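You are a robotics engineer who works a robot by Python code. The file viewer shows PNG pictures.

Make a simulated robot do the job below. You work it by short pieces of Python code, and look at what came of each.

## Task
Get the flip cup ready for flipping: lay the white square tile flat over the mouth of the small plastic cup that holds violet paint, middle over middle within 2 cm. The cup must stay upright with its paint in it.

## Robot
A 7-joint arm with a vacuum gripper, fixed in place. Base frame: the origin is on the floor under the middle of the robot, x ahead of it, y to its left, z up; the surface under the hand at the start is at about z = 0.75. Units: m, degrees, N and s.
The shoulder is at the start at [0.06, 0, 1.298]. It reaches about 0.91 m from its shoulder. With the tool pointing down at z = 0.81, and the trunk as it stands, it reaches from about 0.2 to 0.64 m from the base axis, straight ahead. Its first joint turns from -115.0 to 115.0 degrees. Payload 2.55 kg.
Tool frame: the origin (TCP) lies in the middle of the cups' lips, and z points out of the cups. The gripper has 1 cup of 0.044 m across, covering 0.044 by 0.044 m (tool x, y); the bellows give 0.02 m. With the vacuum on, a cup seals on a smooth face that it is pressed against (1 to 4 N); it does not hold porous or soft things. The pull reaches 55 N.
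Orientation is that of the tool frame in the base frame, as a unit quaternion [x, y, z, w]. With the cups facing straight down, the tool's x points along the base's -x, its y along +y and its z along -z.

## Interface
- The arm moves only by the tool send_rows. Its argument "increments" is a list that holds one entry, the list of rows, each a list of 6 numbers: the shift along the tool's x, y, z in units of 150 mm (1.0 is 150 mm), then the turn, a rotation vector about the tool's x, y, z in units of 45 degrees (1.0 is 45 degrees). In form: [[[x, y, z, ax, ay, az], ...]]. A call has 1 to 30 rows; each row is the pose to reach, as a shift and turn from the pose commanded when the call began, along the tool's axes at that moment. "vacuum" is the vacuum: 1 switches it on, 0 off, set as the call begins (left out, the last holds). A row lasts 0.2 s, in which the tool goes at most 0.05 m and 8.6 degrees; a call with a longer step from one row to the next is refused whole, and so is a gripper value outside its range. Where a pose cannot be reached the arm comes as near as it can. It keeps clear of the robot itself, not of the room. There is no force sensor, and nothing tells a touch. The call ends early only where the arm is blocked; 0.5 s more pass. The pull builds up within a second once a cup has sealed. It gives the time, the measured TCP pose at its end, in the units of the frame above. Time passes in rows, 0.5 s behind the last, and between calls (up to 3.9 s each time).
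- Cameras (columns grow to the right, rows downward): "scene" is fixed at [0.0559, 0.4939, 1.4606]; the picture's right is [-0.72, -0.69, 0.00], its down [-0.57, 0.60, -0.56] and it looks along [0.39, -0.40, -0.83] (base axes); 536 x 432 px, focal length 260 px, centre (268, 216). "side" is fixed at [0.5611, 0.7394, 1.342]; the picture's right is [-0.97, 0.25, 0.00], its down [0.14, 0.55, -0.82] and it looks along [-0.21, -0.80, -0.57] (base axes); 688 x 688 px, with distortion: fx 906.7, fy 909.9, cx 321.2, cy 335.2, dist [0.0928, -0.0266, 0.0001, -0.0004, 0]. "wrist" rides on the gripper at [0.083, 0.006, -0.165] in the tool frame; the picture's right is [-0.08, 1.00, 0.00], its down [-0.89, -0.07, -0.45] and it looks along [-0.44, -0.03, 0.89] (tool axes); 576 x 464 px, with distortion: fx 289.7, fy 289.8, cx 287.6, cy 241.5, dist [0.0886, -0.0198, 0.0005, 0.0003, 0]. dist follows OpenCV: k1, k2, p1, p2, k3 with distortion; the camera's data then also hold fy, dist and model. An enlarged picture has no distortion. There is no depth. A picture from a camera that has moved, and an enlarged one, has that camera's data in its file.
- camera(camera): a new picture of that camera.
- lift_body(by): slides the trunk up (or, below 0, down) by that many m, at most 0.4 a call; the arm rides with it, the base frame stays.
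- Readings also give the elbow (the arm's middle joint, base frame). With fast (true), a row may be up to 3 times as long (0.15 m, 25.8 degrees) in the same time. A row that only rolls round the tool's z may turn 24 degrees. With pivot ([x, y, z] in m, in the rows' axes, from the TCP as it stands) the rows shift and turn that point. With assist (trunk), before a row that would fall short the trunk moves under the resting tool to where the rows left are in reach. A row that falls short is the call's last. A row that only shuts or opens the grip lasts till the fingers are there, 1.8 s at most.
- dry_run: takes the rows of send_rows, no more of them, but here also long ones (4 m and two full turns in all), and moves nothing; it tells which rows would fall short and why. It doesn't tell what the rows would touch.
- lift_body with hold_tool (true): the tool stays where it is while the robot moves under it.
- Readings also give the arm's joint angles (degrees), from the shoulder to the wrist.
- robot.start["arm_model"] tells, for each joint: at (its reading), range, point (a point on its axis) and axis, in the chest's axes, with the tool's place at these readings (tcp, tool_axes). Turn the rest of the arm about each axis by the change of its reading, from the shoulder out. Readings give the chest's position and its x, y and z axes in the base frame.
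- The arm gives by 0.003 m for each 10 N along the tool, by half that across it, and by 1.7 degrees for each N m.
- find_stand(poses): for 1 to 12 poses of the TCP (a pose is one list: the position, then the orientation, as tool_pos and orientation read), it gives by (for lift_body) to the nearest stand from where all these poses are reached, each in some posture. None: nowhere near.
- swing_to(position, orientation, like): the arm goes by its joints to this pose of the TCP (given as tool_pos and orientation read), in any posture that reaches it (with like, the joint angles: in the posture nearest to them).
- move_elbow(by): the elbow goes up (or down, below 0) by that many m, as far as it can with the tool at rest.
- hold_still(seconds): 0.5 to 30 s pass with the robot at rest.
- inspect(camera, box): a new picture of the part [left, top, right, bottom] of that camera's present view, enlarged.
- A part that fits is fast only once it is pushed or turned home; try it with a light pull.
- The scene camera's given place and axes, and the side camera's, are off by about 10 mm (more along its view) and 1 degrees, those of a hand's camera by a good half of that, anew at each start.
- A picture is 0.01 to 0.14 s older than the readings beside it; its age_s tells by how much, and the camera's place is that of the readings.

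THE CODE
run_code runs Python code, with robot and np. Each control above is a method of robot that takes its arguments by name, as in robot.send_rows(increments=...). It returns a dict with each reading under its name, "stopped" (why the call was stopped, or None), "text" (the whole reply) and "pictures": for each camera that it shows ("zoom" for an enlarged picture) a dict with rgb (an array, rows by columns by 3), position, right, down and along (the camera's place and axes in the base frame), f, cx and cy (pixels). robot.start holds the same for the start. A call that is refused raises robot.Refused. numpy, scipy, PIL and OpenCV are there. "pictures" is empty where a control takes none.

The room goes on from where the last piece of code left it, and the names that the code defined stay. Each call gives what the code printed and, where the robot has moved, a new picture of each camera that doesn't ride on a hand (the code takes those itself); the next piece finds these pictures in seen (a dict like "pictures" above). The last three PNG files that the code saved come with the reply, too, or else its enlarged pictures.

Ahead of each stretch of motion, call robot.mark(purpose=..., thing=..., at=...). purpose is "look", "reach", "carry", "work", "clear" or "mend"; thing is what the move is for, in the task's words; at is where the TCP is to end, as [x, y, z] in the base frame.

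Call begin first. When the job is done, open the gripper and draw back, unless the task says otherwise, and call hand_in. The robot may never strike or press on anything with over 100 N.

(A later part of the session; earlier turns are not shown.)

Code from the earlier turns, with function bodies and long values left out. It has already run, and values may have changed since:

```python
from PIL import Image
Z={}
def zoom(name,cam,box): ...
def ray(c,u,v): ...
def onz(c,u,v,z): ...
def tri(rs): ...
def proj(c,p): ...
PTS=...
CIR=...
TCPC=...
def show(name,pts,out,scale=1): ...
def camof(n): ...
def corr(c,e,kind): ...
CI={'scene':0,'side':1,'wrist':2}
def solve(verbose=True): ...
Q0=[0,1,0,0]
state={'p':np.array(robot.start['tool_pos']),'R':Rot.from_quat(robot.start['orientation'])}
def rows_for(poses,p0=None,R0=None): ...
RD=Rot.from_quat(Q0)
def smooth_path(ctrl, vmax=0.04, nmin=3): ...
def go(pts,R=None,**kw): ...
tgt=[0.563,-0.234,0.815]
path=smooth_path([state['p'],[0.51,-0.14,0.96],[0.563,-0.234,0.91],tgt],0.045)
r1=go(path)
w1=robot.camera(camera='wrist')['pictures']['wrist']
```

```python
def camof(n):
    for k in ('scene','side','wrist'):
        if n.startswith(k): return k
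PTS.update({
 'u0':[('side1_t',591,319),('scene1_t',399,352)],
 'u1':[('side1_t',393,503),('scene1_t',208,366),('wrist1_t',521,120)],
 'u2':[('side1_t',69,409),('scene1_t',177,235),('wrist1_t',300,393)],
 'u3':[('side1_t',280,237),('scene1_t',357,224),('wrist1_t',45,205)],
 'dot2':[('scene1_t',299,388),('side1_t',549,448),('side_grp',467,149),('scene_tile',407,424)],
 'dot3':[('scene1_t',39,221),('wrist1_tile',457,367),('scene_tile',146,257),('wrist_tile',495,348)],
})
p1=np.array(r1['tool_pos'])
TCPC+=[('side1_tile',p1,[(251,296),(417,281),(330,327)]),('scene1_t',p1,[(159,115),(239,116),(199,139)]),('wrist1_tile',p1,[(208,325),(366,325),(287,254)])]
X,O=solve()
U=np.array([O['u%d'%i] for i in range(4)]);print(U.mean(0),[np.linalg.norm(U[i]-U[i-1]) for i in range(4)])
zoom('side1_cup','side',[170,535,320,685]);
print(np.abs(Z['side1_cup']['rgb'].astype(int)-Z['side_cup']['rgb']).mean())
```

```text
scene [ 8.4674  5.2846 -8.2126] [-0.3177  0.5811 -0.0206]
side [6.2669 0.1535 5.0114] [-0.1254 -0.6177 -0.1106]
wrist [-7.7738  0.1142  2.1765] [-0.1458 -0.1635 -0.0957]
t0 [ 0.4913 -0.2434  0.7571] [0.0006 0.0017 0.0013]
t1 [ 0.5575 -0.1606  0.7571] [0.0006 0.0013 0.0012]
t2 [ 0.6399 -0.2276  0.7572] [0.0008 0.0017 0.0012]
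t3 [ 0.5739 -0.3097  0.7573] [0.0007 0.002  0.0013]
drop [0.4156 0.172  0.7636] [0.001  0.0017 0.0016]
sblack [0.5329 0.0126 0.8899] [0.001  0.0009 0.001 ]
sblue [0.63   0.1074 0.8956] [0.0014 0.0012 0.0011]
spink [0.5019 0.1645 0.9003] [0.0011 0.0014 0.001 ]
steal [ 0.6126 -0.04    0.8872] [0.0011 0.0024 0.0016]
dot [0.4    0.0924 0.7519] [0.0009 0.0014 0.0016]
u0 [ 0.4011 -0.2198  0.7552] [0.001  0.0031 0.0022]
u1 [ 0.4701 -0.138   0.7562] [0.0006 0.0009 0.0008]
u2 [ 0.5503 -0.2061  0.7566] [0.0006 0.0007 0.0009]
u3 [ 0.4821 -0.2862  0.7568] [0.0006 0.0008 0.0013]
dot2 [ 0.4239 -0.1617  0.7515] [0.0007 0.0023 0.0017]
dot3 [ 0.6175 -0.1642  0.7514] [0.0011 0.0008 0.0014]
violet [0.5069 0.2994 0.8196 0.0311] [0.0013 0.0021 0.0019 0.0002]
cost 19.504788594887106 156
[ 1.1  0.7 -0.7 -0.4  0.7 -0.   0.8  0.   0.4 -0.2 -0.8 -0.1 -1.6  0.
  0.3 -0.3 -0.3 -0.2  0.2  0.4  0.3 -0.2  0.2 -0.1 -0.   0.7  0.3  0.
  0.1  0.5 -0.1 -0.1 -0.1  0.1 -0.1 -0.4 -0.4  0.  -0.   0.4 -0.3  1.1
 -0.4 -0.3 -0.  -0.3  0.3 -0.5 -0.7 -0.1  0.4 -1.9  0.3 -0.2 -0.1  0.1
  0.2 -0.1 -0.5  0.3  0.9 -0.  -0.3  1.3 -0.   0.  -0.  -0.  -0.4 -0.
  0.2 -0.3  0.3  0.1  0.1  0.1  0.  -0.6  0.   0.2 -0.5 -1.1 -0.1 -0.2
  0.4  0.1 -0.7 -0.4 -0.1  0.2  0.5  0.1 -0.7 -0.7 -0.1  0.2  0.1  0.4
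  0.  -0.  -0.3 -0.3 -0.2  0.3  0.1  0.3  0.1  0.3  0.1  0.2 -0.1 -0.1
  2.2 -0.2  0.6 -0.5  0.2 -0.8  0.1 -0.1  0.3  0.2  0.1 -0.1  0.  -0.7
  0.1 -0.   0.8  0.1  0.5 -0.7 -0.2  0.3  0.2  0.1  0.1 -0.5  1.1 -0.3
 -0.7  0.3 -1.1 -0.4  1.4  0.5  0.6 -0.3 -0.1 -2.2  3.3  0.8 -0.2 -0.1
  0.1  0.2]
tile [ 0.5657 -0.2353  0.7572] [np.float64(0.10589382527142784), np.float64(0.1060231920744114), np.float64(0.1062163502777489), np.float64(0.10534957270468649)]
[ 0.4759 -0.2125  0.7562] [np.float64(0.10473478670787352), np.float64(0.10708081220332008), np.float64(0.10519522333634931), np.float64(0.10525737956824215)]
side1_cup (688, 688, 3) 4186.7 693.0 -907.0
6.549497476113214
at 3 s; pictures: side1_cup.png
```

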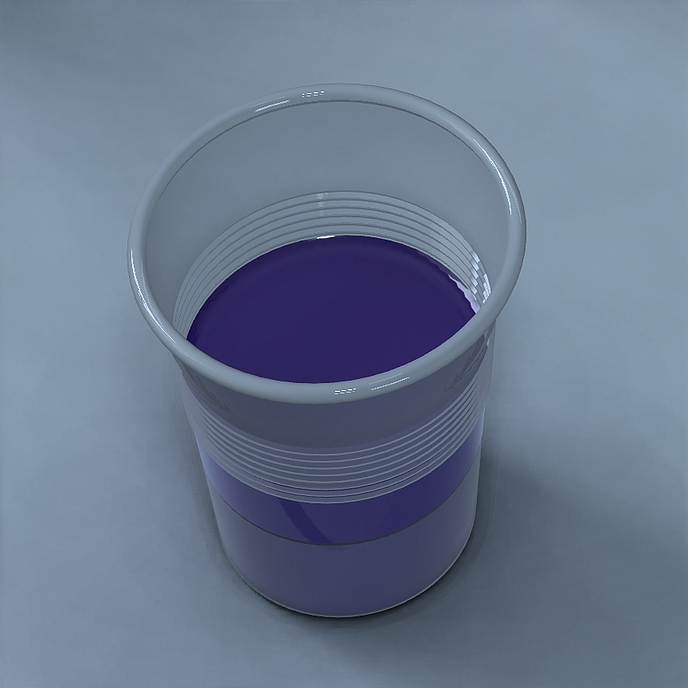

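```python
tgt=[0.4765,-0.2125,0.7495]
path=smooth_path([state['p'],[0.49,-0.216,0.815],[0.4765,-0.2125,0.81],[0.4765,-0.2125,0.79],tgt],0.03)
print(path)
robot.mark(purpose='reach',thing='white square tile',at=tgt)
r2=go(path)
zoom('wrist2_t','wrist',[150,100,450,380]);
zoom('side2_t','side',[120,220,280,350]);
zoom('scene2_t','scene',[270,105,345,165]);
```

```text
[[ 0.5556 -0.2322  0.815 ]
 [ 0.5365 -0.2275  0.8146]
 [ 0.5105 -0.221   0.8127]
 [ 0.4845 -0.2145  0.802 ]
 [ 0.477  -0.2126  0.7768]
 [ 0.4765 -0.2125  0.7571]
 [ 0.4765 -0.2125  0.7495]]
t: 5.2
tool_pos: [0.4776, -0.2137, 0.7519]
orientation: [0.001, 1.0, 0.002, 0.0]
joint angles: [27.2, 69.3, 29.8, 54.6, 0.6, 26.1, -27.7]
elbow: [0.3216, -0.1347, 1.2928]
joints allow a turn about the tool's z of: [200.0, -140.0]
trunk travel left (down, up): [-0.85, 0.14]
chest position: [0.0021, -0.0001, 1.2978]
chest axes: [[1.0, 0.0001, -0.0011], [-0.0001, 1.0, -0.0002], [0.0011, 0.0002, 1.0]]
wrist2_t (461, 576, 3) 486.2 268.4 232.9
side2_t (688, 688, 3) 3921.5 865.9 559.9
scene2_t (432, 536, 3) 1854.5 -14.3 794.9
at 5 s; pictures: scene, side, wrist2_t.png, side2_t.png, scene2_t.png
```

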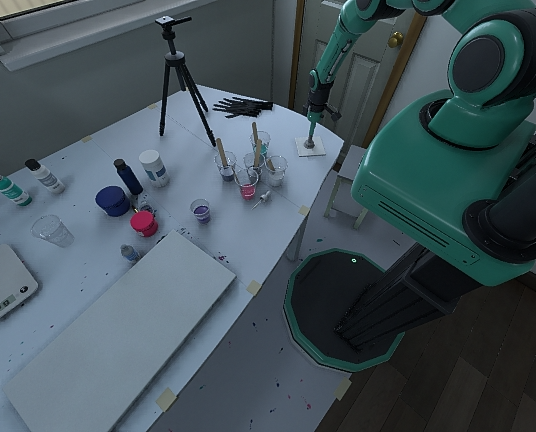

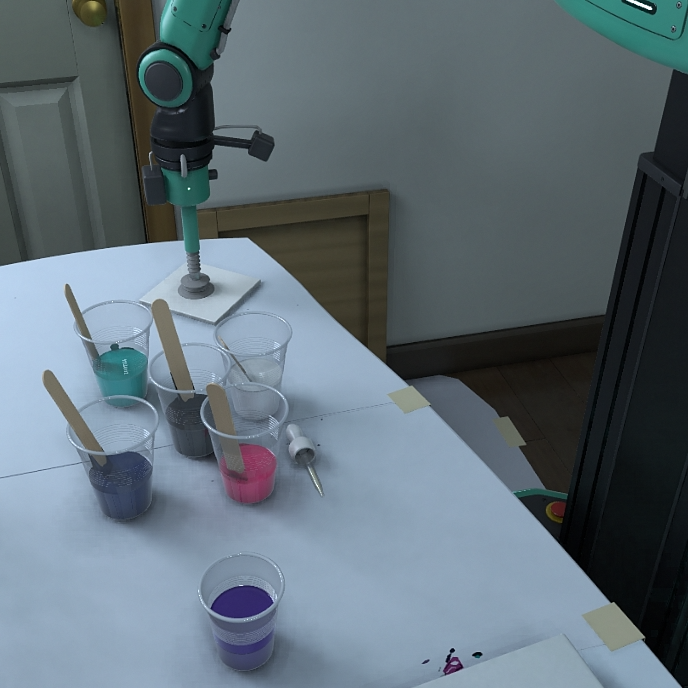

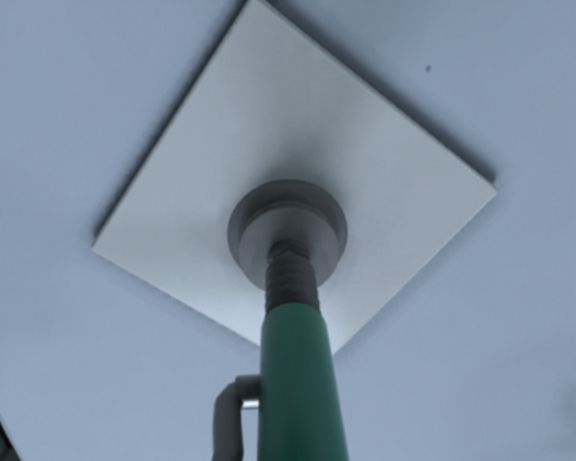

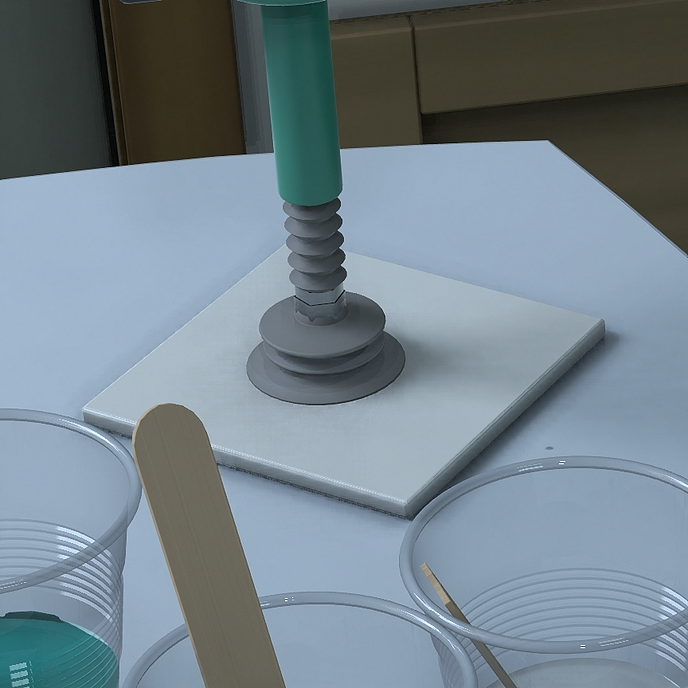

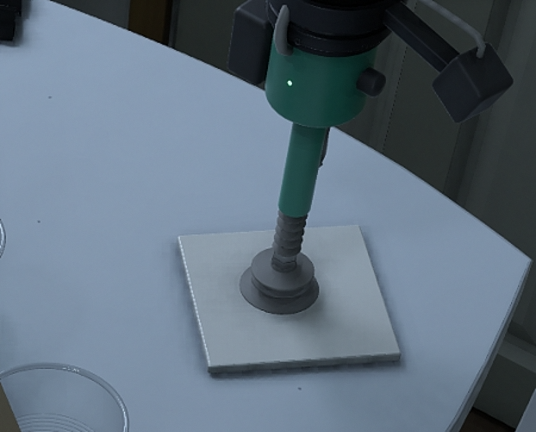

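```python
p=state['p'].copy()
up=smooth_path([p,p+[0,0,0.04],[0.474,-0.208,0.85]],0.035)
path=np.vstack([[p]*5,up]);print(path)
robot.mark(purpose='carry',thing='white square tile',at=[0.507,0.299,0.827])
r3=go(path,vacuum=1)
zoom('wrist3_t','wrist',[150,70,450,350]);
zoom('side3_t','side',[110,150,280,300]);
zoom('scene3_t','scene',[270,95,345,155]);
```

```text
[[ 0.4765 -0.2125  0.7495]
 [ 0.4765 -0.2125  0.7495]
 [ 0.4765 -0.2125  0.7495]
 [ 0.4765 -0.2125  0.7495]
 [ 0.4765 -0.2125  0.7495]
 [ 0.4765 -0.2124  0.76  ]
 [ 0.4761 -0.2118  0.7849]
 [ 0.4753 -0.2103  0.8147]
 [ 0.4744 -0.2088  0.8396]
 [ 0.474  -0.208   0.85  ]]
t: 8.5
tool_pos: [0.474, -0.2082, 0.8493]
orientation: [0.001, 1.0, 0.001, 0.0]
joint angles: [26.9, 50.8, 32.3, 67.8, 0.4, 29.2, -27.2]
elbow: [0.3125, -0.1236, 1.3789]
joints allow a turn about the tool's z of: [200.0, -140.0]
trunk travel left (down, up): [-0.85, 0.14]
chest position: [-0.0035, 0.0017, 1.2968]
chest axes: [[1.0, 0.0, 0.0021], [0.0, 1.0, -0.0016], [-0.0021, 0.0016, 1.0]]
wrist3_t (461, 576, 3) 487.0 268.4 280.7
side3_t (688, 688, 3) 3689.8 855.0 788.9
scene3_t (432, 536, 3) 1854.5 -14.3 866.3
at 8 s; pictures: scene, side, wrist3_t.png, side3_t.png, scene3_t.png
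```

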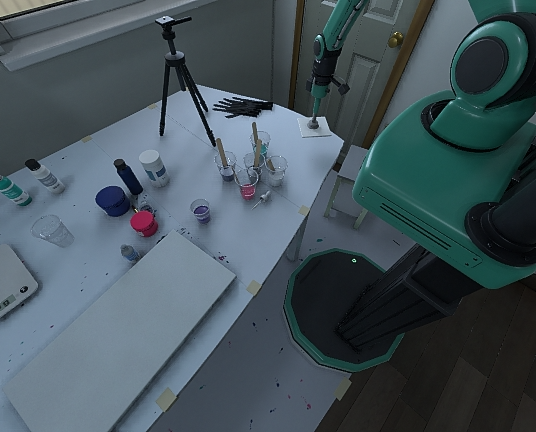

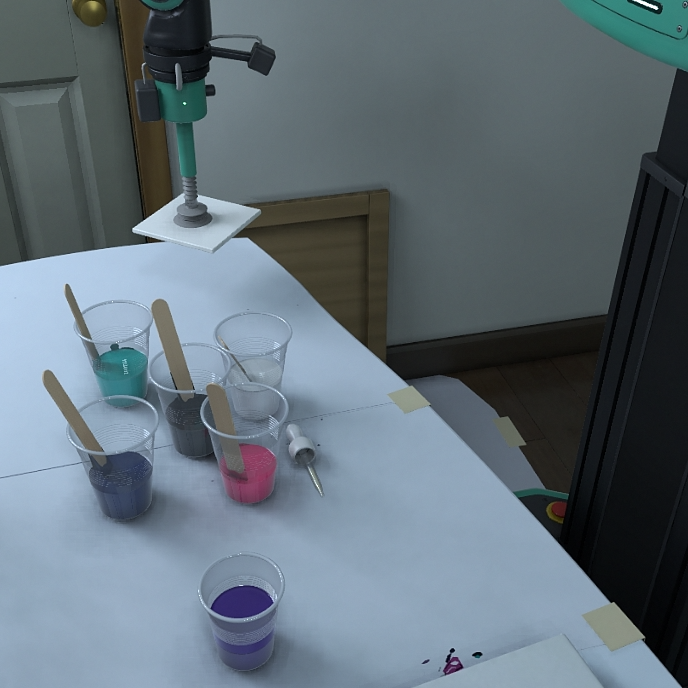

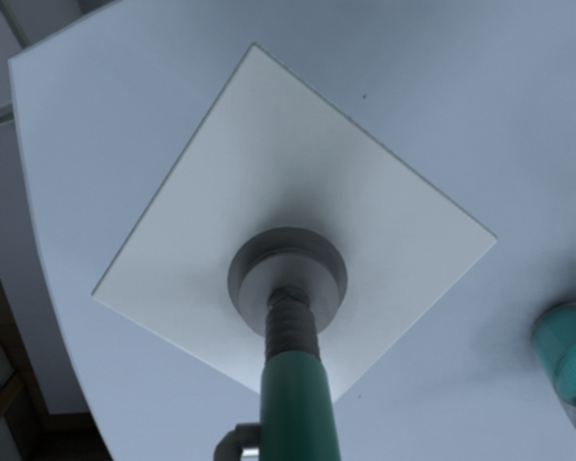

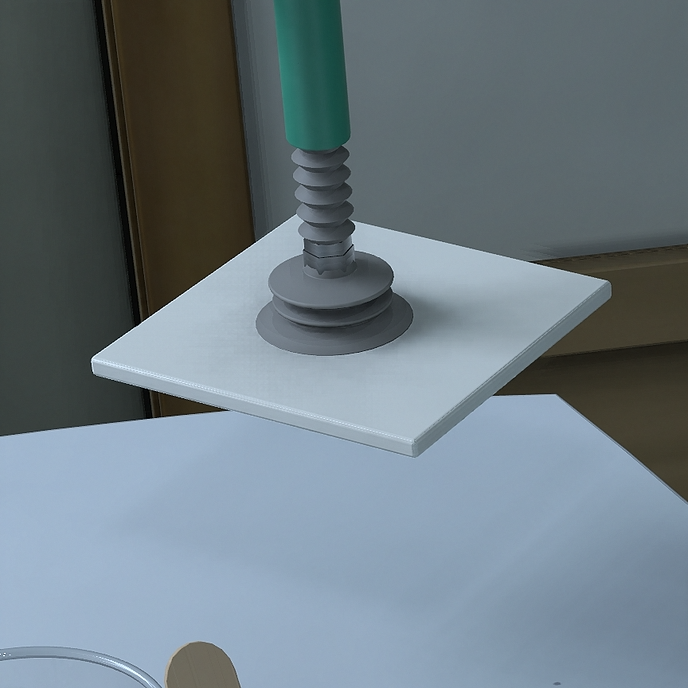

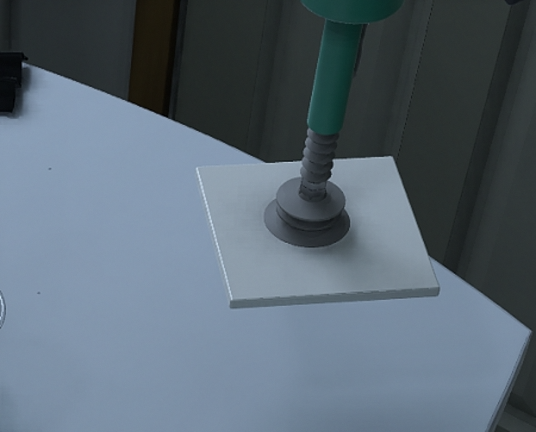

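```python
PTS.update({
 'v0':[('side3_t',611,283),('scene3_t',439,287),('wrist3_t',254,42)],
 'v1':[('side3_t',414,442),('scene3_t',231,300),('wrist3_t',498,238)],
 'v2':[('side3_t',91,360),('scene3_t',196,167)],
 'v3':[('scene3_t',392,156),('wrist3_t',91,295)],
})
X,O=solve()
V=np.array([O['v%d'%i] for i in range(4)]);print(V.mean(0),V.mean(0)-r3['tool_pos'],[np.linalg.norm(V[i]-V[i-1]) for i in range(4)])
def CC(a):
    i=CI[camof(a)];return corr(Z[a],X[6*i:6*i+6],i)
# thickness
c=CC('side3_t');print(proj(c,O['v1']),proj(c,O['v1']-[0,0,0.005]),proj(c,O['v1']-[0,0,0.006]))
print(onz(CC('side3_t'),334,321,V[:,2].mean()),onz(CC('scene3_t'),307,216,V[:,2].mean()))
# cup base check
c=CC('side_cup');print([proj(c,[O['violet'][0],O['violet'][1],z]) for z in (0.75,0.755)])
```

```text
scene [ 8.5571  5.96   -9.0103] [-0.2999  0.5995  0.0036]
side [6.643  0.7094 5.2511] [-0.0761 -0.6363 -0.1974]
wrist [-7.3917  0.3256  2.062 ] [-0.0703 -0.265  -0.1553]
t0 [ 0.4913 -0.2443  0.7566] [0.0007 0.0017 0.0012]
t1 [ 0.5575 -0.1612  0.7567] [0.0007 0.0013 0.0012]
t2 [ 0.64   -0.2283  0.7568] [0.0008 0.0017 0.0012]
t3 [ 0.574  -0.3108  0.7568] [0.0007 0.002  0.0013]
drop [0.4152 0.1717 0.7635] [0.0015 0.0016 0.0015]
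sblack [0.5328 0.0125 0.8897] [0.001  0.0009 0.001 ]
sblue [0.6298 0.1073 0.8952] [0.0013 0.0012 0.0013]
spink [0.5016 0.1643 0.9001] [0.0012 0.0013 0.001 ]
steal [ 0.6127 -0.0406  0.8866] [0.0011 0.0024 0.0017]
dot [0.3996 0.092  0.7518] [0.0013 0.0014 0.0014]
u0 [ 0.401  -0.221   0.7548] [0.0009 0.0031 0.0022]
u1 [ 0.47   -0.1381  0.7563] [0.0007 0.0009 0.0008]
u2 [ 0.5502 -0.2062  0.7566] [0.0006 0.0007 0.0009]
u3 [ 0.482  -0.2864  0.7569] [0.0006 0.0009 0.0013]
dot2 [ 0.4238 -0.1626  0.751 ] [0.0008 0.0022 0.0017]
dot3 [ 0.617  -0.1644  0.7518] [0.0011 0.0008 0.0014]
v0 [ 0.3937 -0.2158  0.8513] [0.0006 0.0006 0.0011]
v1 [ 0.4628 -0.1351  0.852 ] [0.0005 0.0007 0.0007]
v2 [ 0.5434 -0.2022  0.8528] [0.0006 0.0028 0.0017]
v3 [ 0.4754 -0.286   0.8504] [0.002  0.002  0.0038]
violet [0.5065 0.2995 0.8197 0.0311] [0.0017 0.0019 0.0019 0.0002]
cost 22.045041820459627 176
[ 1.1  0.7 -0.8 -0.4  0.7  0.   0.8  0.1  0.4 -0.1 -0.8 -0.2 -1.5  0.1
  0.3 -0.1 -0.5 -0.3  0.1  0.4  0.4 -0.1  0.1 -0.3 -0.1  0.7  0.4  0.1
  0.   0.5 -0.  -0.2 -0.1  0.  -0.1 -0.5 -0.4 -0.  -0.2  0.3 -0.1  0.9
 -0.4 -0.3  0.  -0.3  0.1 -0.5 -0.6 -0.2  0.3 -1.9  0.3 -0.1 -0.1  0.
  0.1 -0.  -0.5  0.2  0.9 -0.  -0.3  1.3 -0.   0.1 -0.  -0.1 -0.3  0.1
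  0.2 -0.3  0.4 -0.   0.1  0.2  0.  -0.9  0.2  0.1 -0.8 -1.3 -0.1 -0.1
  0.6  0.1 -1.  -0.4 -0.2  0.3  0.9  0.1 -1.1 -0.8 -0.1  0.4  0.1  0.2
  0.1  0.1 -0.2 -0.2 -0.1  0.1  0.   0.2  0.1  0.3  0.1  0.1 -0.1 -0.2
 -0.5 -0.1  1.   0.5  0.2 -0.2 -0.6 -0.   0.9  0.1  0.2 -0.4 -0.1 -0.1
 -0.   0.4  0.7  0.4  0.1  0.3  2.2 -0.2  0.6 -0.6  0.2 -0.7  0.1 -0.1
  0.4  0.2  0.1 -0.1  0.  -0.7  0.1 -0.   0.9 -0.   0.5 -0.6 -0.3 -0.
  0.6  0.2  0.1 -0.2  1.  -0.2 -0.6  0.2 -0.9 -0.3  1.2  0.6  0.3  0.
 -0.1 -2.3  3.4  0.9 -0.2 -0.   0.1  0.2]
tile [ 0.5657 -0.2361  0.7567] [np.float64(0.10609556812411754), np.float64(0.106261286461498), np.float64(0.10635846584592916), np.float64(0.10563020238894631)]
[ 0.4688 -0.2098  0.8516] [-0.0052 -0.0016  0.0023] [np.float64(0.10765363515682609), np.float64(0.10626417239211979), np.float64(0.10490819897616045), np.float64(0.10795753309564064)]
[413.0971 441.9767] [414.4242 458.2339] [414.6887 461.4742]
[ 0.4745 -0.2111  0.8516] [ 0.4775 -0.2132  0.8516]
[array([349.6891, 519.4099]), array([348.1719, 500.3438])]
at 8 s; pictures: none, as the robot has not moved
```

```python
off=np.array([-0.0052,-0.0012]);cup=O['violet'][:3]
hov=np.r_[cup[:2]-off,0.852]
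path=smooth_path([state['p'],[0.474,-0.2,0.99],[0.475,-0.06,0.96],[0.50,0.24,0.97],[hov[0],hov[1]+0.004,1.01],[hov[0],hov[1],0.93],hov],0.042)
print(len(path));print(path)
for n in ('sblack','spink','steal','sblue'):
    q=O[n];d=[np.hypot(max(0,np.linalg.norm(p[:2]+off-q[:2])-0.076),max(0,p[2]-0.004-q[2])) for p in path];print(n,min(d))
dr=robot.dry_run(increments=rows_for([(p,RD) for p in path]))['text'];print(dr)
```

```text
24
[[ 0.474  -0.2078  0.8533]
 [ 0.474  -0.2067  0.8627]
 [ 0.474  -0.2036  0.8774]
 [ 0.4742 -0.1959  0.896 ]
 [ 0.4746 -0.1805  0.9152]
 [ 0.4755 -0.1569  0.9313]
 [ 0.4768 -0.1273  0.9432]
 [ 0.4785 -0.0937  0.9518]
 [ 0.4806 -0.0572  0.9581]
 [ 0.4831 -0.0189  0.9628]
 [ 0.4858  0.0208  0.9663]
 [ 0.4887  0.061   0.9689]
 [ 0.4918  0.1013  0.9707]
 [ 0.4951  0.141   0.9714]
 [ 0.4985  0.1796  0.9709]
 [ 0.502   0.2163  0.9681]
 [ 0.5055  0.2503  0.9615]
 [ 0.5086  0.2785  0.9473]
 [ 0.5107  0.2944  0.9241]
 [ 0.5114  0.2995  0.9   ]
 [ 0.5116  0.3006  0.8799]
 [ 0.5117  0.3007  0.8648]
 [ 0.5117  0.3007  0.8553]
 [ 0.5117  0.3007  0.852 ]]
sblack 0.06614011047164993
spink 0.056584802395146426
steal 0.0919098637007017
sblue 0.09821951434111552
every row is in reach
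at 8 s; pictures: scene, side
```

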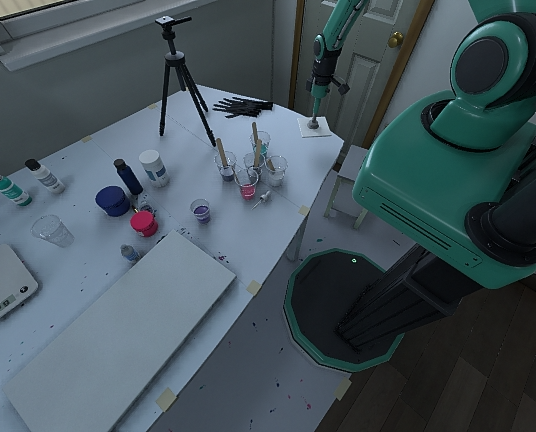

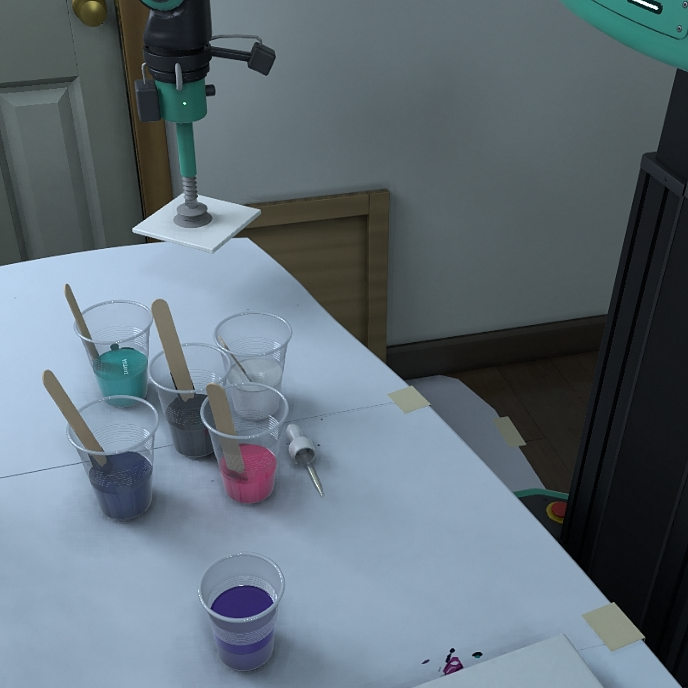

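```python
hov[2]=0.865
path=smooth_path([state['p'],[0.474,-0.2,0.99],[0.475,-0.06,0.96],[0.50,0.24,0.97],[hov[0],hov[1]+0.004,1.0],[hov[0],hov[1],0.93],hov],0.042)
robot.mark(purpose='carry',thing='white square tile',at=[float(hov[0]),float(hov[1]),0.823])
r4=go(path)
zoom('wrist4_t','wrist',[150,70,450,350]);
zoom('side4_t','side',[115,445,355,685]);
zoom('scene4_t','scene',[155,160,245,235]);
```

```text
t: 14.1
tool_pos: [0.512, 0.2996, 0.8652]
orientation: [0.001, 1.0, 0.001, 0.001]
joint angles: [-33.3, 64.1, 21.4, 51.1, 0.1, 43.2, 33.2]
elbow: [0.3101, 0.1628, 1.3428]
joints allow a turn about the tool's z of: [130.0, -200.0]
trunk travel left (down, up): [-0.85, 0.14]
chest position: [-0.0039, 0.0004, 1.2963]
chest axes: [[1.0, 0.0, 0.0023], [0.0, 1.0, -0.0003], [-0.0023, 0.0003, 1.0]]
wrist4_t (461, 576, 3) 487.0 268.4 280.7
side4_t (688, 688, 3) 2613.9 590.5 -308.7
scene4_t (432, 536, 3) 1494.6 659.7 322.6
at 14 s; pictures: scene, side, wrist4_t.png, side4_t.png, scene4_t.png
```

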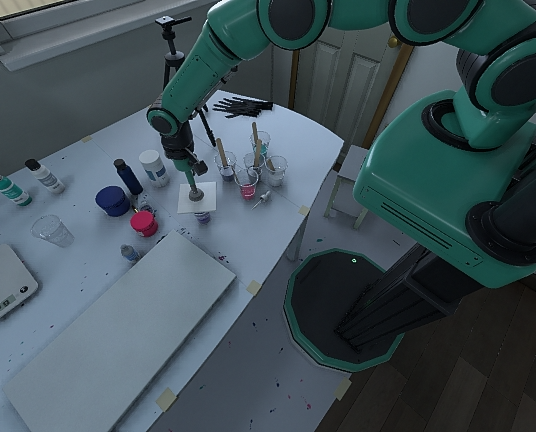

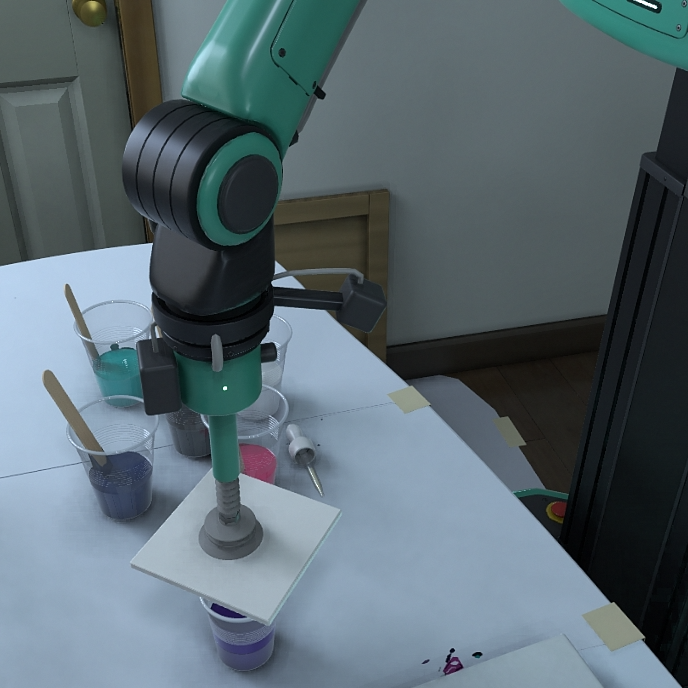

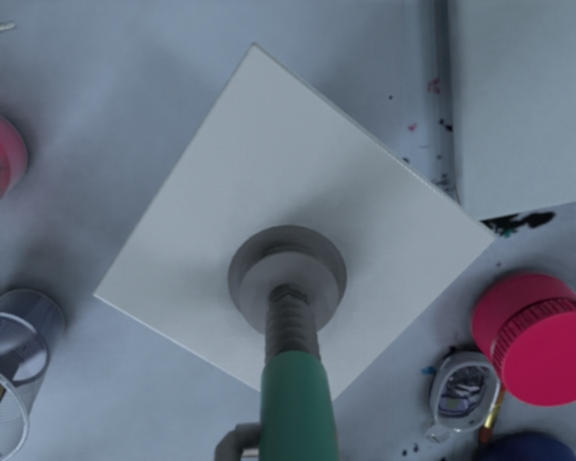

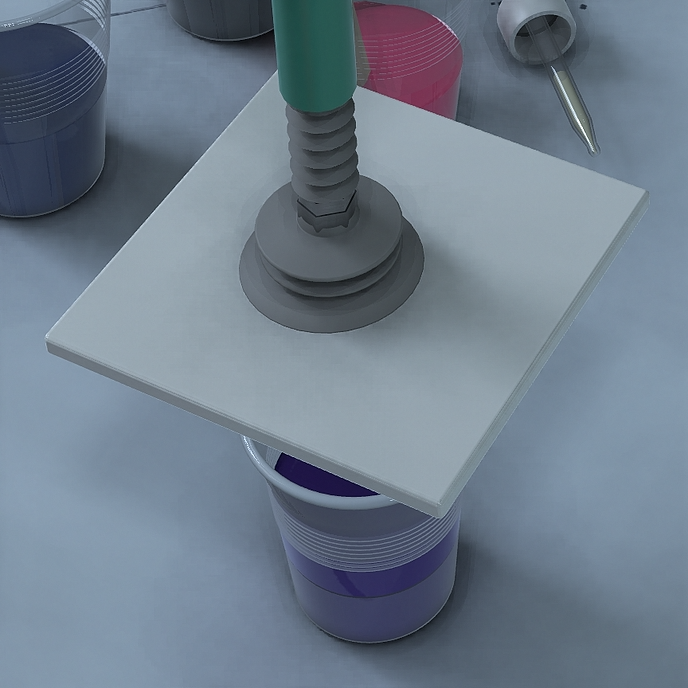

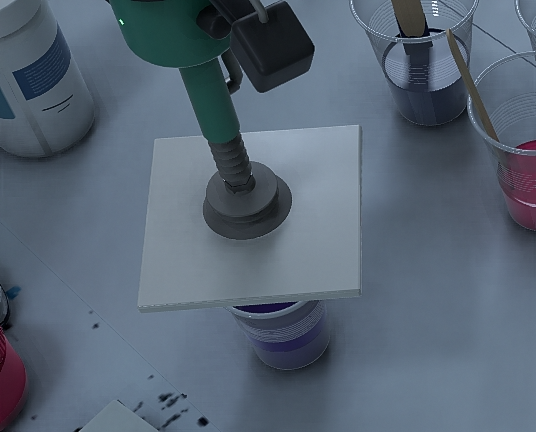

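```python
PTS.update({
 'w0':[('side4_t',648,191),('scene4_t',360,289),('wrist4_t',254,42)],
 'w1':[('side4_t',441,505),('scene4_t',138,306),('wrist4_t',496,237)],
 'w2':[('side4_t',45,340),('scene4_t',155,139)],
 'w3':[('scene4_t',359,125),('wrist4_t',93,295)],
 'dot4':[('scene4_t',95,326),('scene_cup',36,263),('wrist4_t',498,264)],
 'dot5':[('scene_cup',236,419),('wrist4_t',390,97)],
})
PTS['drop']+=[('side4_t',595,155)]
# better points on the rim's outer edge
CIR['violet']=[('side_cup',[(327,83),(526,225),(327,404),(128,255),(205,133),(459,122),(473,351),(190,368)]),CIR['violet'][1]]
X,O=solve()
W=np.array([O['w%d'%i] for i in range(4)]);print(W.mean(0),W.mean(0)-r4['tool_pos'],[np.linalg.norm(W[i]-W[i-1]) for i in range(4)])
print('tile-cup',W.mean(0)-O['violet'][:3])
c=CC('side4_t');print(proj(c,O['w1']),proj(c,O['w1']-[0,0,0.005]),proj(c,O['w1']-[0,0,0.006]))
# two-camera only check
W2=np.array([tri([ray(CC(a),u,v) for a,u,v in PTS[n][:2]])[0] for n in ('w0','w1','w2')]);print(W2,(W2[0]+W2[2])/2)
# cup bottom: overlay of circle at table level
for a in ('side_cup',):
    th=np.linspace(0,2*np.pi,60)
    pts=[proj(CC(a),[O['violet'][0]+r*np.cos(t),O['violet'][1]+r*np.sin(t),z]) for t in th for r,z in ((0.0225,0.751),(O['violet'][3],O['violet'][2]))]
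    show(a,pts,'a.png')
zoom('side4_c','side',[230,580,300,650]);
```

```text
scene [  6.9282   7.3299 -13.8613] [-0.3111  0.6604 -0.0031]
side [5.2303 2.2909 0.6485] [-0.0069 -0.5103 -0.1982]
wrist [-7.8694  0.3874  1.0174] [-0.0728 -0.1484 -0.1178]
t0 [ 0.491  -0.2442  0.7567] [0.0006 0.0016 0.0012]
t1 [ 0.5575 -0.161   0.7566] [0.0007 0.0013 0.0011]
t2 [ 0.6402 -0.2282  0.7567] [0.0007 0.0016 0.0012]
t3 [ 0.5739 -0.3107  0.7569] [0.0007 0.0019 0.0012]
drop [0.4151 0.1733 0.7624] [0.0007 0.0011 0.0014]
sblack [0.5332 0.0128 0.8895] [0.0008 0.0009 0.0009]
sblue [0.6309 0.1083 0.8951] [0.0009 0.001  0.001 ]
spink [0.5022 0.1657 0.8999] [0.0008 0.001  0.0009]
steal [ 0.6134 -0.0401  0.8867] [0.0009 0.0024 0.0016]
dot [0.3993 0.093  0.7511] [0.0008 0.0011 0.0014]
u0 [ 0.4003 -0.2211  0.7547] [0.0008 0.003  0.0021]
u1 [ 0.4696 -0.1375  0.7563] [0.0006 0.0007 0.0008]
u2 [ 0.5501 -0.206   0.7565] [0.0006 0.0007 0.0009]
u3 [ 0.4816 -0.2866  0.7569] [0.0006 0.0008 0.0012]
dot2 [ 0.4232 -0.1625  0.7508] [0.0007 0.0022 0.0016]
dot3 [ 0.617  -0.1641  0.752 ] [0.001  0.0008 0.0013]
v0 [ 0.3932 -0.2159  0.8516] [0.0005 0.0006 0.0009]
v1 [ 0.4627 -0.1347  0.8522] [0.0005 0.0006 0.0006]
v2 [ 0.5435 -0.2022  0.853 ] [0.0005 0.0028 0.0016]
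v3 [ 0.4751 -0.2862  0.8509] [0.002  0.0019 0.0036]
w0 [0.4312 0.2935 0.8683] [0.0005 0.0006 0.0017]
w1 [0.4999 0.374  0.8684] [0.0007 0.0008 0.0014]
w2 [0.5805 0.305  0.8678] [0.001  0.0014 0.0018]
w3 [0.5136 0.2235 0.8652] [0.0035 0.0029 0.0064]
dot4 [0.5253 0.3896 0.8407] [0.0015 0.0012 0.0024]
dot5 [0.4644 0.3613 0.7504] [0.001  0.001  0.0033]
violet [0.5071 0.3017 0.8189 0.0312] [0.0007 0.001  0.0016 0.0002]
cost 27.60604553105052 208
[ 0.9  0.9 -1.2 -0.4  0.8 -0.   0.7  0.3  0.1 -0.  -0.6 -0.2 -1.6  0.1
  0.1 -0.1 -0.3 -0.2  0.   0.2  0.2 -0.  -0.  -0.3  0.   0.7  0.3 -0.1
  0.   0.4  0.  -0.1 -0.1 -0.  -0.2 -0.5 -0.4  0.2 -0.3  0.4 -0.2  1.
 -0.2  0.6  0.  -0.3 -0.1 -0.7  0.3 -0.5 -0.7 -0.1  0.4 -1.8  0.4 -0.1
 -0.1  0.1  0.2 -0.1 -0.4  0.1  1.   0.1 -0.3  1.5 -0.   0.1 -0.  -0.1
 -0.3  0.1  0.2 -0.3  0.5 -0.2  0.1  0.2  0.  -0.9  0.5  0.1 -0.9 -1.2
 -0.1  0.1  0.6  0.1 -1.1 -0.4 -0.2  0.3  0.7  0.1 -1.1 -0.8 -0.1  0.3
  0.1  0.2  0.1  0.1 -0.2 -0.2 -0.1  0.   0.1  0.1  0.   0.2  0.1 -0.
  0.  -0.1 -0.8 -0.1  1.   0.5  0.2 -0.4 -0.7 -0.   0.8  0.1  0.2 -0.5
 -0.1 -0.1 -0.   0.5  0.6  0.4  0.1  0.2  0.3  0.2 -1.  -0.3 -0.4  0.1
 -0.3 -0.1 -0.5 -0.   0.  -0.7 -0.  -0.  -0.   0.2  0.  -0.   0.  -0.
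  0.5  0.3  0.3  0.3  0.2  0.6 -0.2 -0.  -0.1 -0.1  3.8 -0.5 -0.5  0.5
 -1.  -0.5  1.6 -0.4  0.4  0.3  0.2  0.   0.1 -0.6  0.2  0.1  1.3  0.1
  0.5 -0.5 -0.4  0.4  0.4  0.2  0.2 -0.4  1.4 -0.1 -0.5  0.5 -0.9 -0.1
  1.3  0.5  0.3  0.1 -0.1 -1.9  3.5  0.9 -0.1 -0.2  0.   0.3]
tile [ 0.5657 -0.236   0.7567] [np.float64(0.10622386297991501), np.float64(0.10652253230408626), np.float64(0.10653651176642812), np.float64(0.10585839343401497)]
[0.5063 0.299  0.8674] [-0.0057 -0.0006  0.0022] [np.float64(0.10817977327661024), np.float64(0.10581708670774041), np.float64(0.10611775009026755), np.float64(0.10547447419656507)]
tile-cup [-0.0008 -0.0027  0.0485]
[440.5857 504.8324] [441.3748 519.5306] [441.5317 522.4528]
[[0.4309 0.2924 0.8671]
 [0.4998 0.3736 0.8679]
 [0.5806 0.3049 0.8679]] [0.5057 0.2987 0.8675]
side4_c (688, 688, 3) 8964.1 894.6 -2387.2
at 14 s; pictures: a.png, side4_c.png
```

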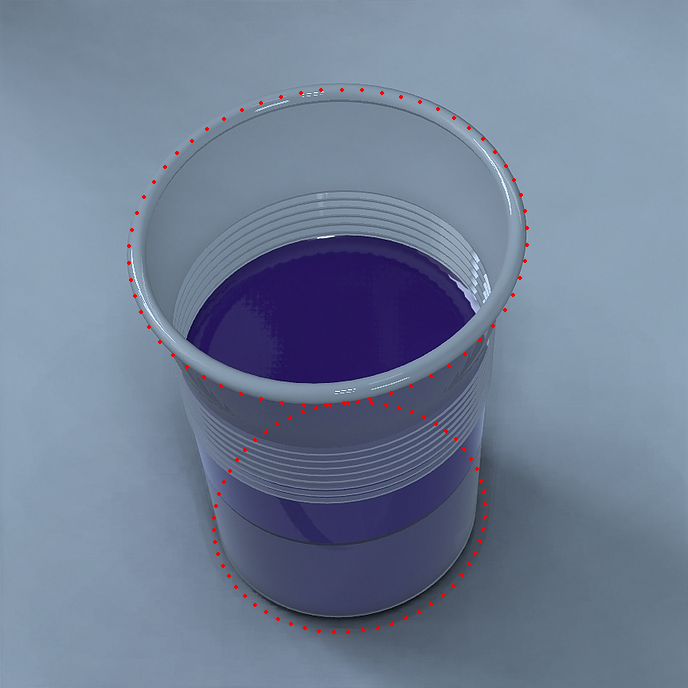

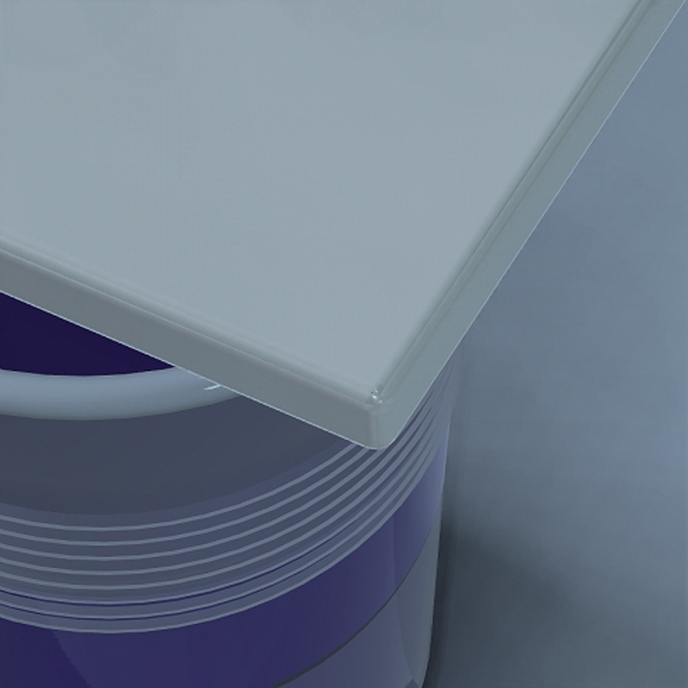

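```python
del PTS['dot4']
CIR['violet']=[('side_cup',[(327,83),(526,225),(327,404),(128,255),(202,131),(459,122),(190,368)]),CIR['violet'][1]]
import io,contextlib
with contextlib.redirect_stdout(io.StringIO()): X,O=solve()
W=np.array([O['w%d'%i] for i in range(3)]);wc=(W[0]+W[2])/2;print(wc,O['violet'])
gap=(W[:,2].mean()-0.0058)-(O['violet'][2]+0.0013);print('gap',gap)
d=O['violet'][:2]-wc[:2];print(d)
assert 0.037<gap<0.045 and np.abs(d).max()<0.006
p=state['p'].copy()
tgt=np.r_[p[:2]+d*[1,0.6],r4['tool_pos'][2]-gap-0.002];print(tgt)
dz=p[2]-tgt[2]
fr=[0.15,0.42,0.67,0.83,0.92,0.97,1.0];fx=[0.4,0.85,1,1,1,1,1]
path=[np.r_[p[:2]+(tgt[:2]-p[:2])*a,p[2]-dz*b] for a,b in zip(fx,fr)]
robot.mark(purpose='carry',thing='white square tile',at=[float(a) for a in tgt])
r5=go(path)
zoom('wrist5_t','wrist',[150,70,450,350]);
zoom('side5_t','side',[115,445,355,685]);
zoom('scene5_t','scene',[155,160,245,235]);
```

```text
[0.506  0.2993 0.8685] [0.5074 0.3018 0.8195 0.0312]
gap 0.0418537269341519
[0.0015 0.0024]
[0.5131 0.3021 0.8213]
t: 15.7
tool_pos: [0.5145, 0.3, 0.8248]
orientation: [0.001, 1.0, 0.001, 0.001]
joint angles: [-33.4, 72.5, 19.5, 45.2, 0.2, 42.7, 33.3]
elbow: [0.3136, 0.1671, 1.3029]
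joints allow a turn about the tool's z of: [130.0, -200.0]
trunk travel left (down, up): [-0.85, 0.14]
chest position: [-0.0042, 0.0001, 1.2964]
chest axes: [[1.0, 0.0, 0.0025], [0.0, 1.0, -0.0001], [-0.0025, 0.0001, 1.0]]
wrist5_t (461, 576, 3) 487.0 268.4 280.7
side5_t (688, 688, 3) 2613.9 590.5 -308.7
scene5_t (432, 536, 3) 1494.6 659.7 322.6
at 16 s; pictures: scene, side, wrist5_t.png, side5_t.png, scene5_t.png
```

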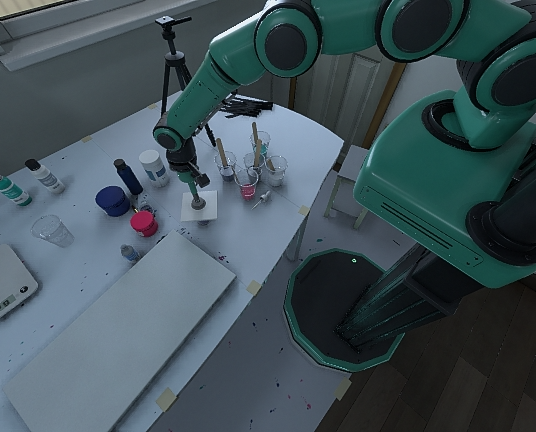

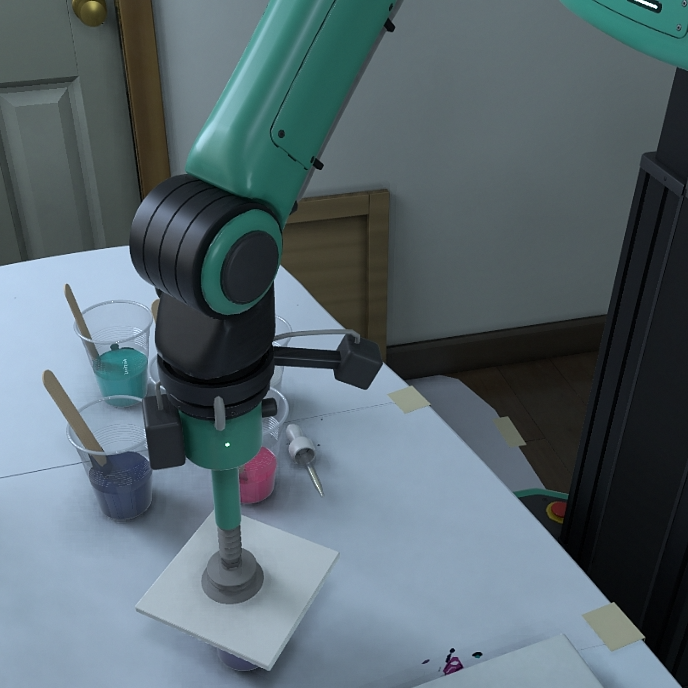

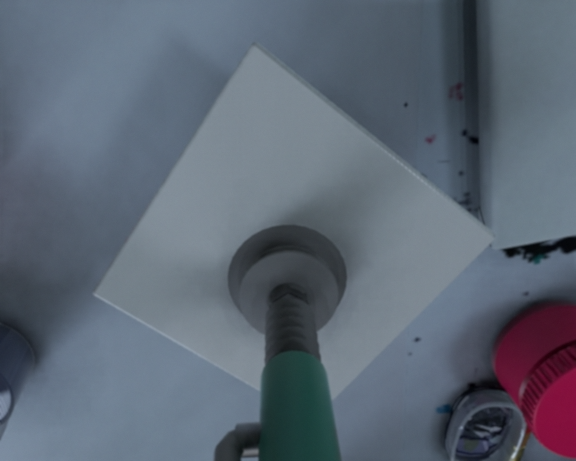

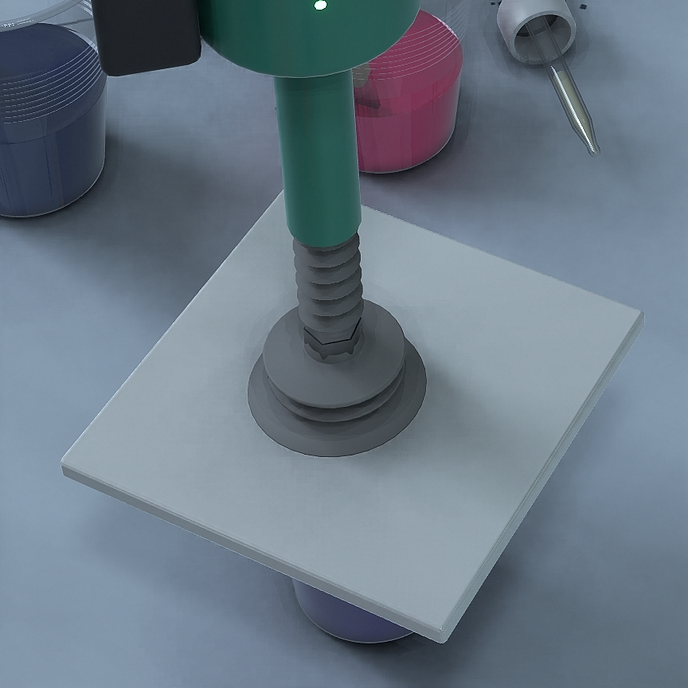

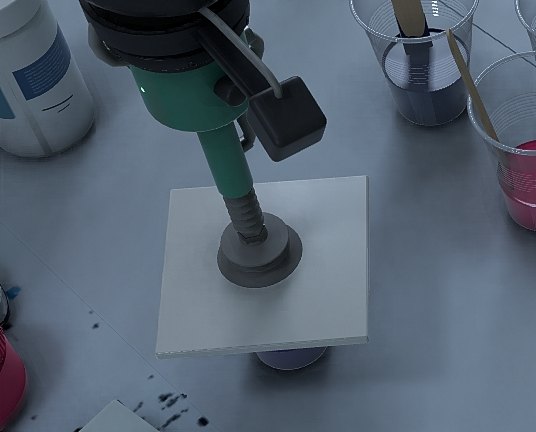

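```python
p=state['p'].copy()
end=p+[0,0,0.13]
path=[p,p+[0,0,0.001],p+[0,0,0.002],p+[0,0,0.003],p+[0,0,0.004]]+[p+[0,0,h] for h in (0.008,0.016,0.032,0.058,0.088,0.113,0.126,0.13)]
robot.mark(purpose='clear',thing='white square tile',at=[float(a) for a in end])
r6=go(path,vacuum=0)
zoom('wrist6_t','wrist',[180,40,420,280]);
zoom('side6_t','side',[115,445,355,685]);
zoom('scene6_t','scene',[155,160,245,235]);
```

```text
t: 19.7
tool_pos: [0.5135, 0.3023, 0.9541]
orientation: [0.001, 1.0, 0.001, 0.0]
joint angles: [-33.6, 50.4, 21.8, 59.5, 0.1, 48.1, 33.5]
elbow: [0.294, 0.156, 1.4114]
joints allow a turn about the tool's z of: [130.0, -200.0]
trunk travel left (down, up): [-0.85, 0.14]
chest position: [0.0012, 0.004, 1.2979]
chest axes: [[1.0, 0.0, -0.0011], [0.0, 1.0, -0.0023], [0.0011, 0.0023, 1.0]]
wrist6_t (461, 576, 3) 573.0 264.5 384.8
side6_t (688, 688, 3) 2613.9 590.5 -308.7
scene6_t (432, 536, 3) 1494.6 659.7 322.6
at 20 s; pictures: scene, side, wrist6_t.png, side6_t.png, scene6_t.png
```

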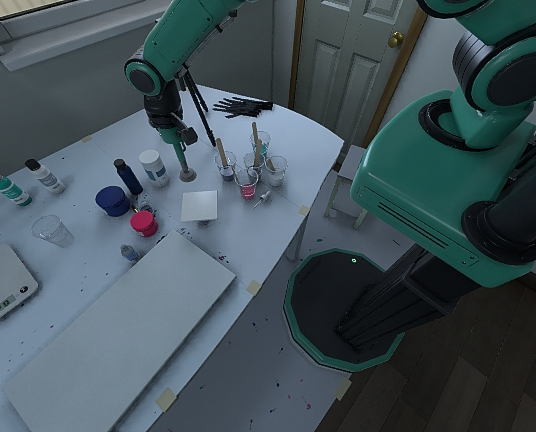

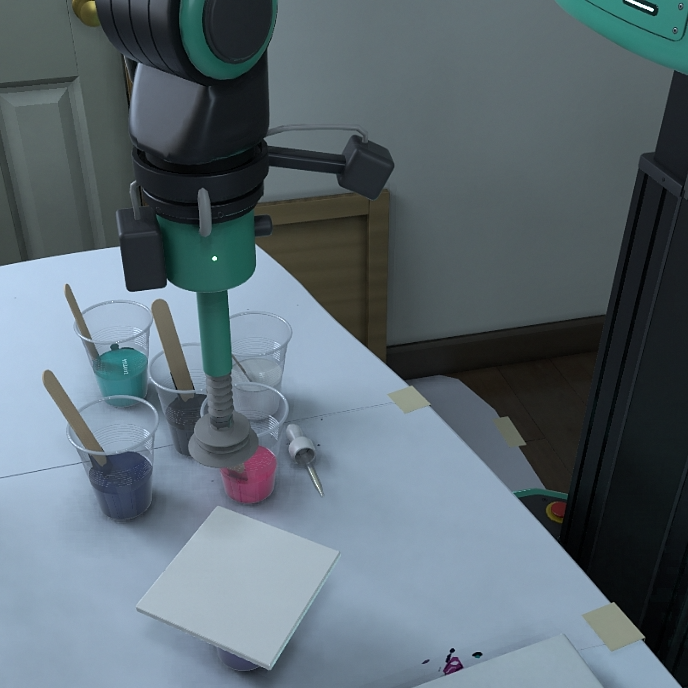

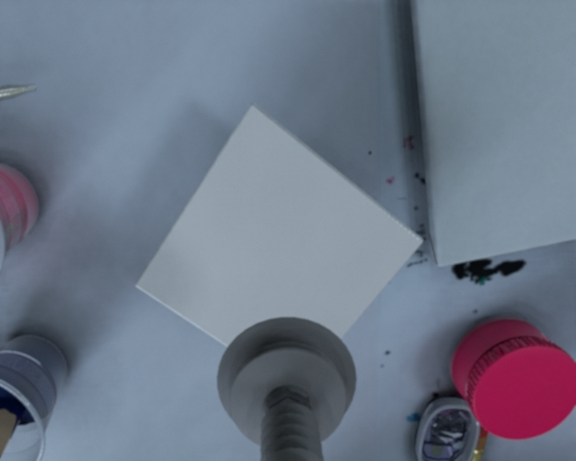

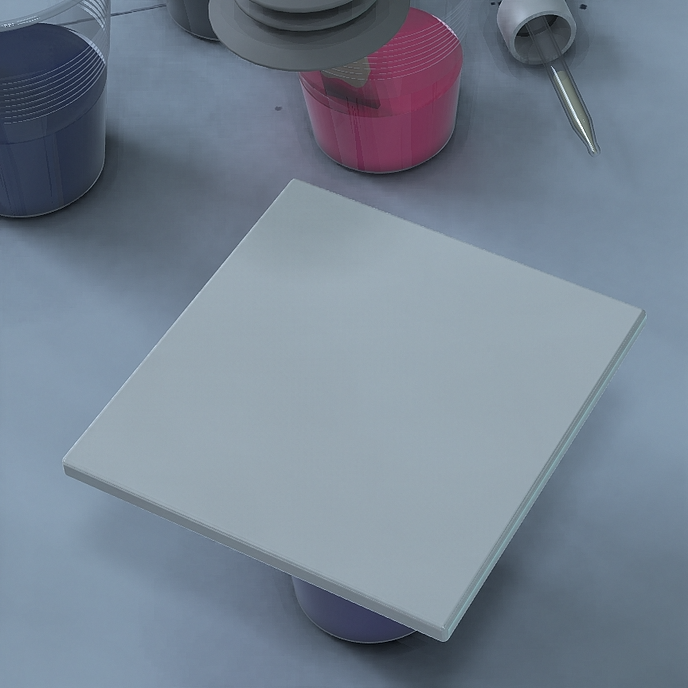

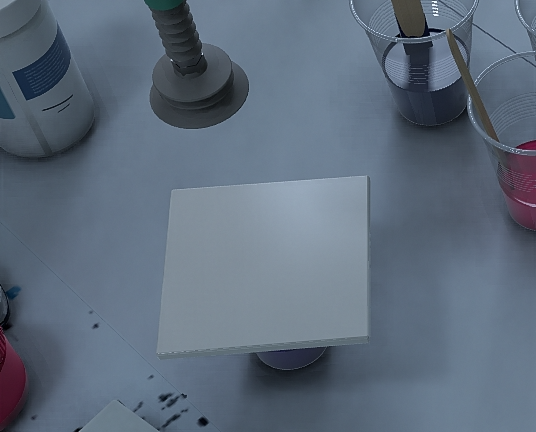

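```python
obs=[[('side6_t',645,311),('scene6_t',369,336),('wrist6_t',253,106)],
[('side6_t',445,629),('scene6_t',157,354),('wrist6_t',423,240)],
[('side6_t',63,462),('scene6_t',172,190)],
[('side6_t',294,179),('scene6_t',368,176),('wrist6_t',136,286)]]
F=np.array([tri([ray(CC(a),u,v) for a,u,v in o])[0] for o in obs]);print(F,F.mean(0),F.mean(0)-O['violet'][:3])
a=np.hstack([Z['side4_t']['rgb'][560:680,270:480],Z['side6_t']['rgb'][560:680,270:480]])
Image.fromarray(a).resize((1260,360)).save('foot.png')
```

```text
[[0.4323 0.2948 0.8267]
 [0.5006 0.3758 0.8273]
 [0.5814 0.3069 0.8272]
 [0.5127 0.2263 0.8268]] [0.5067 0.301  0.827 ] [-0.0007 -0.0008  0.0075]
at 20 s; pictures: foot.png
```

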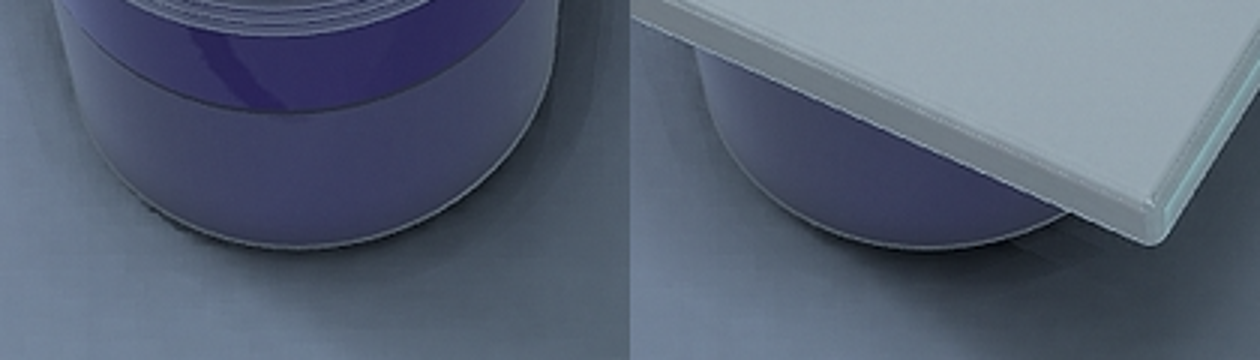

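Request:
hand_in()

```text
Handed in.
```

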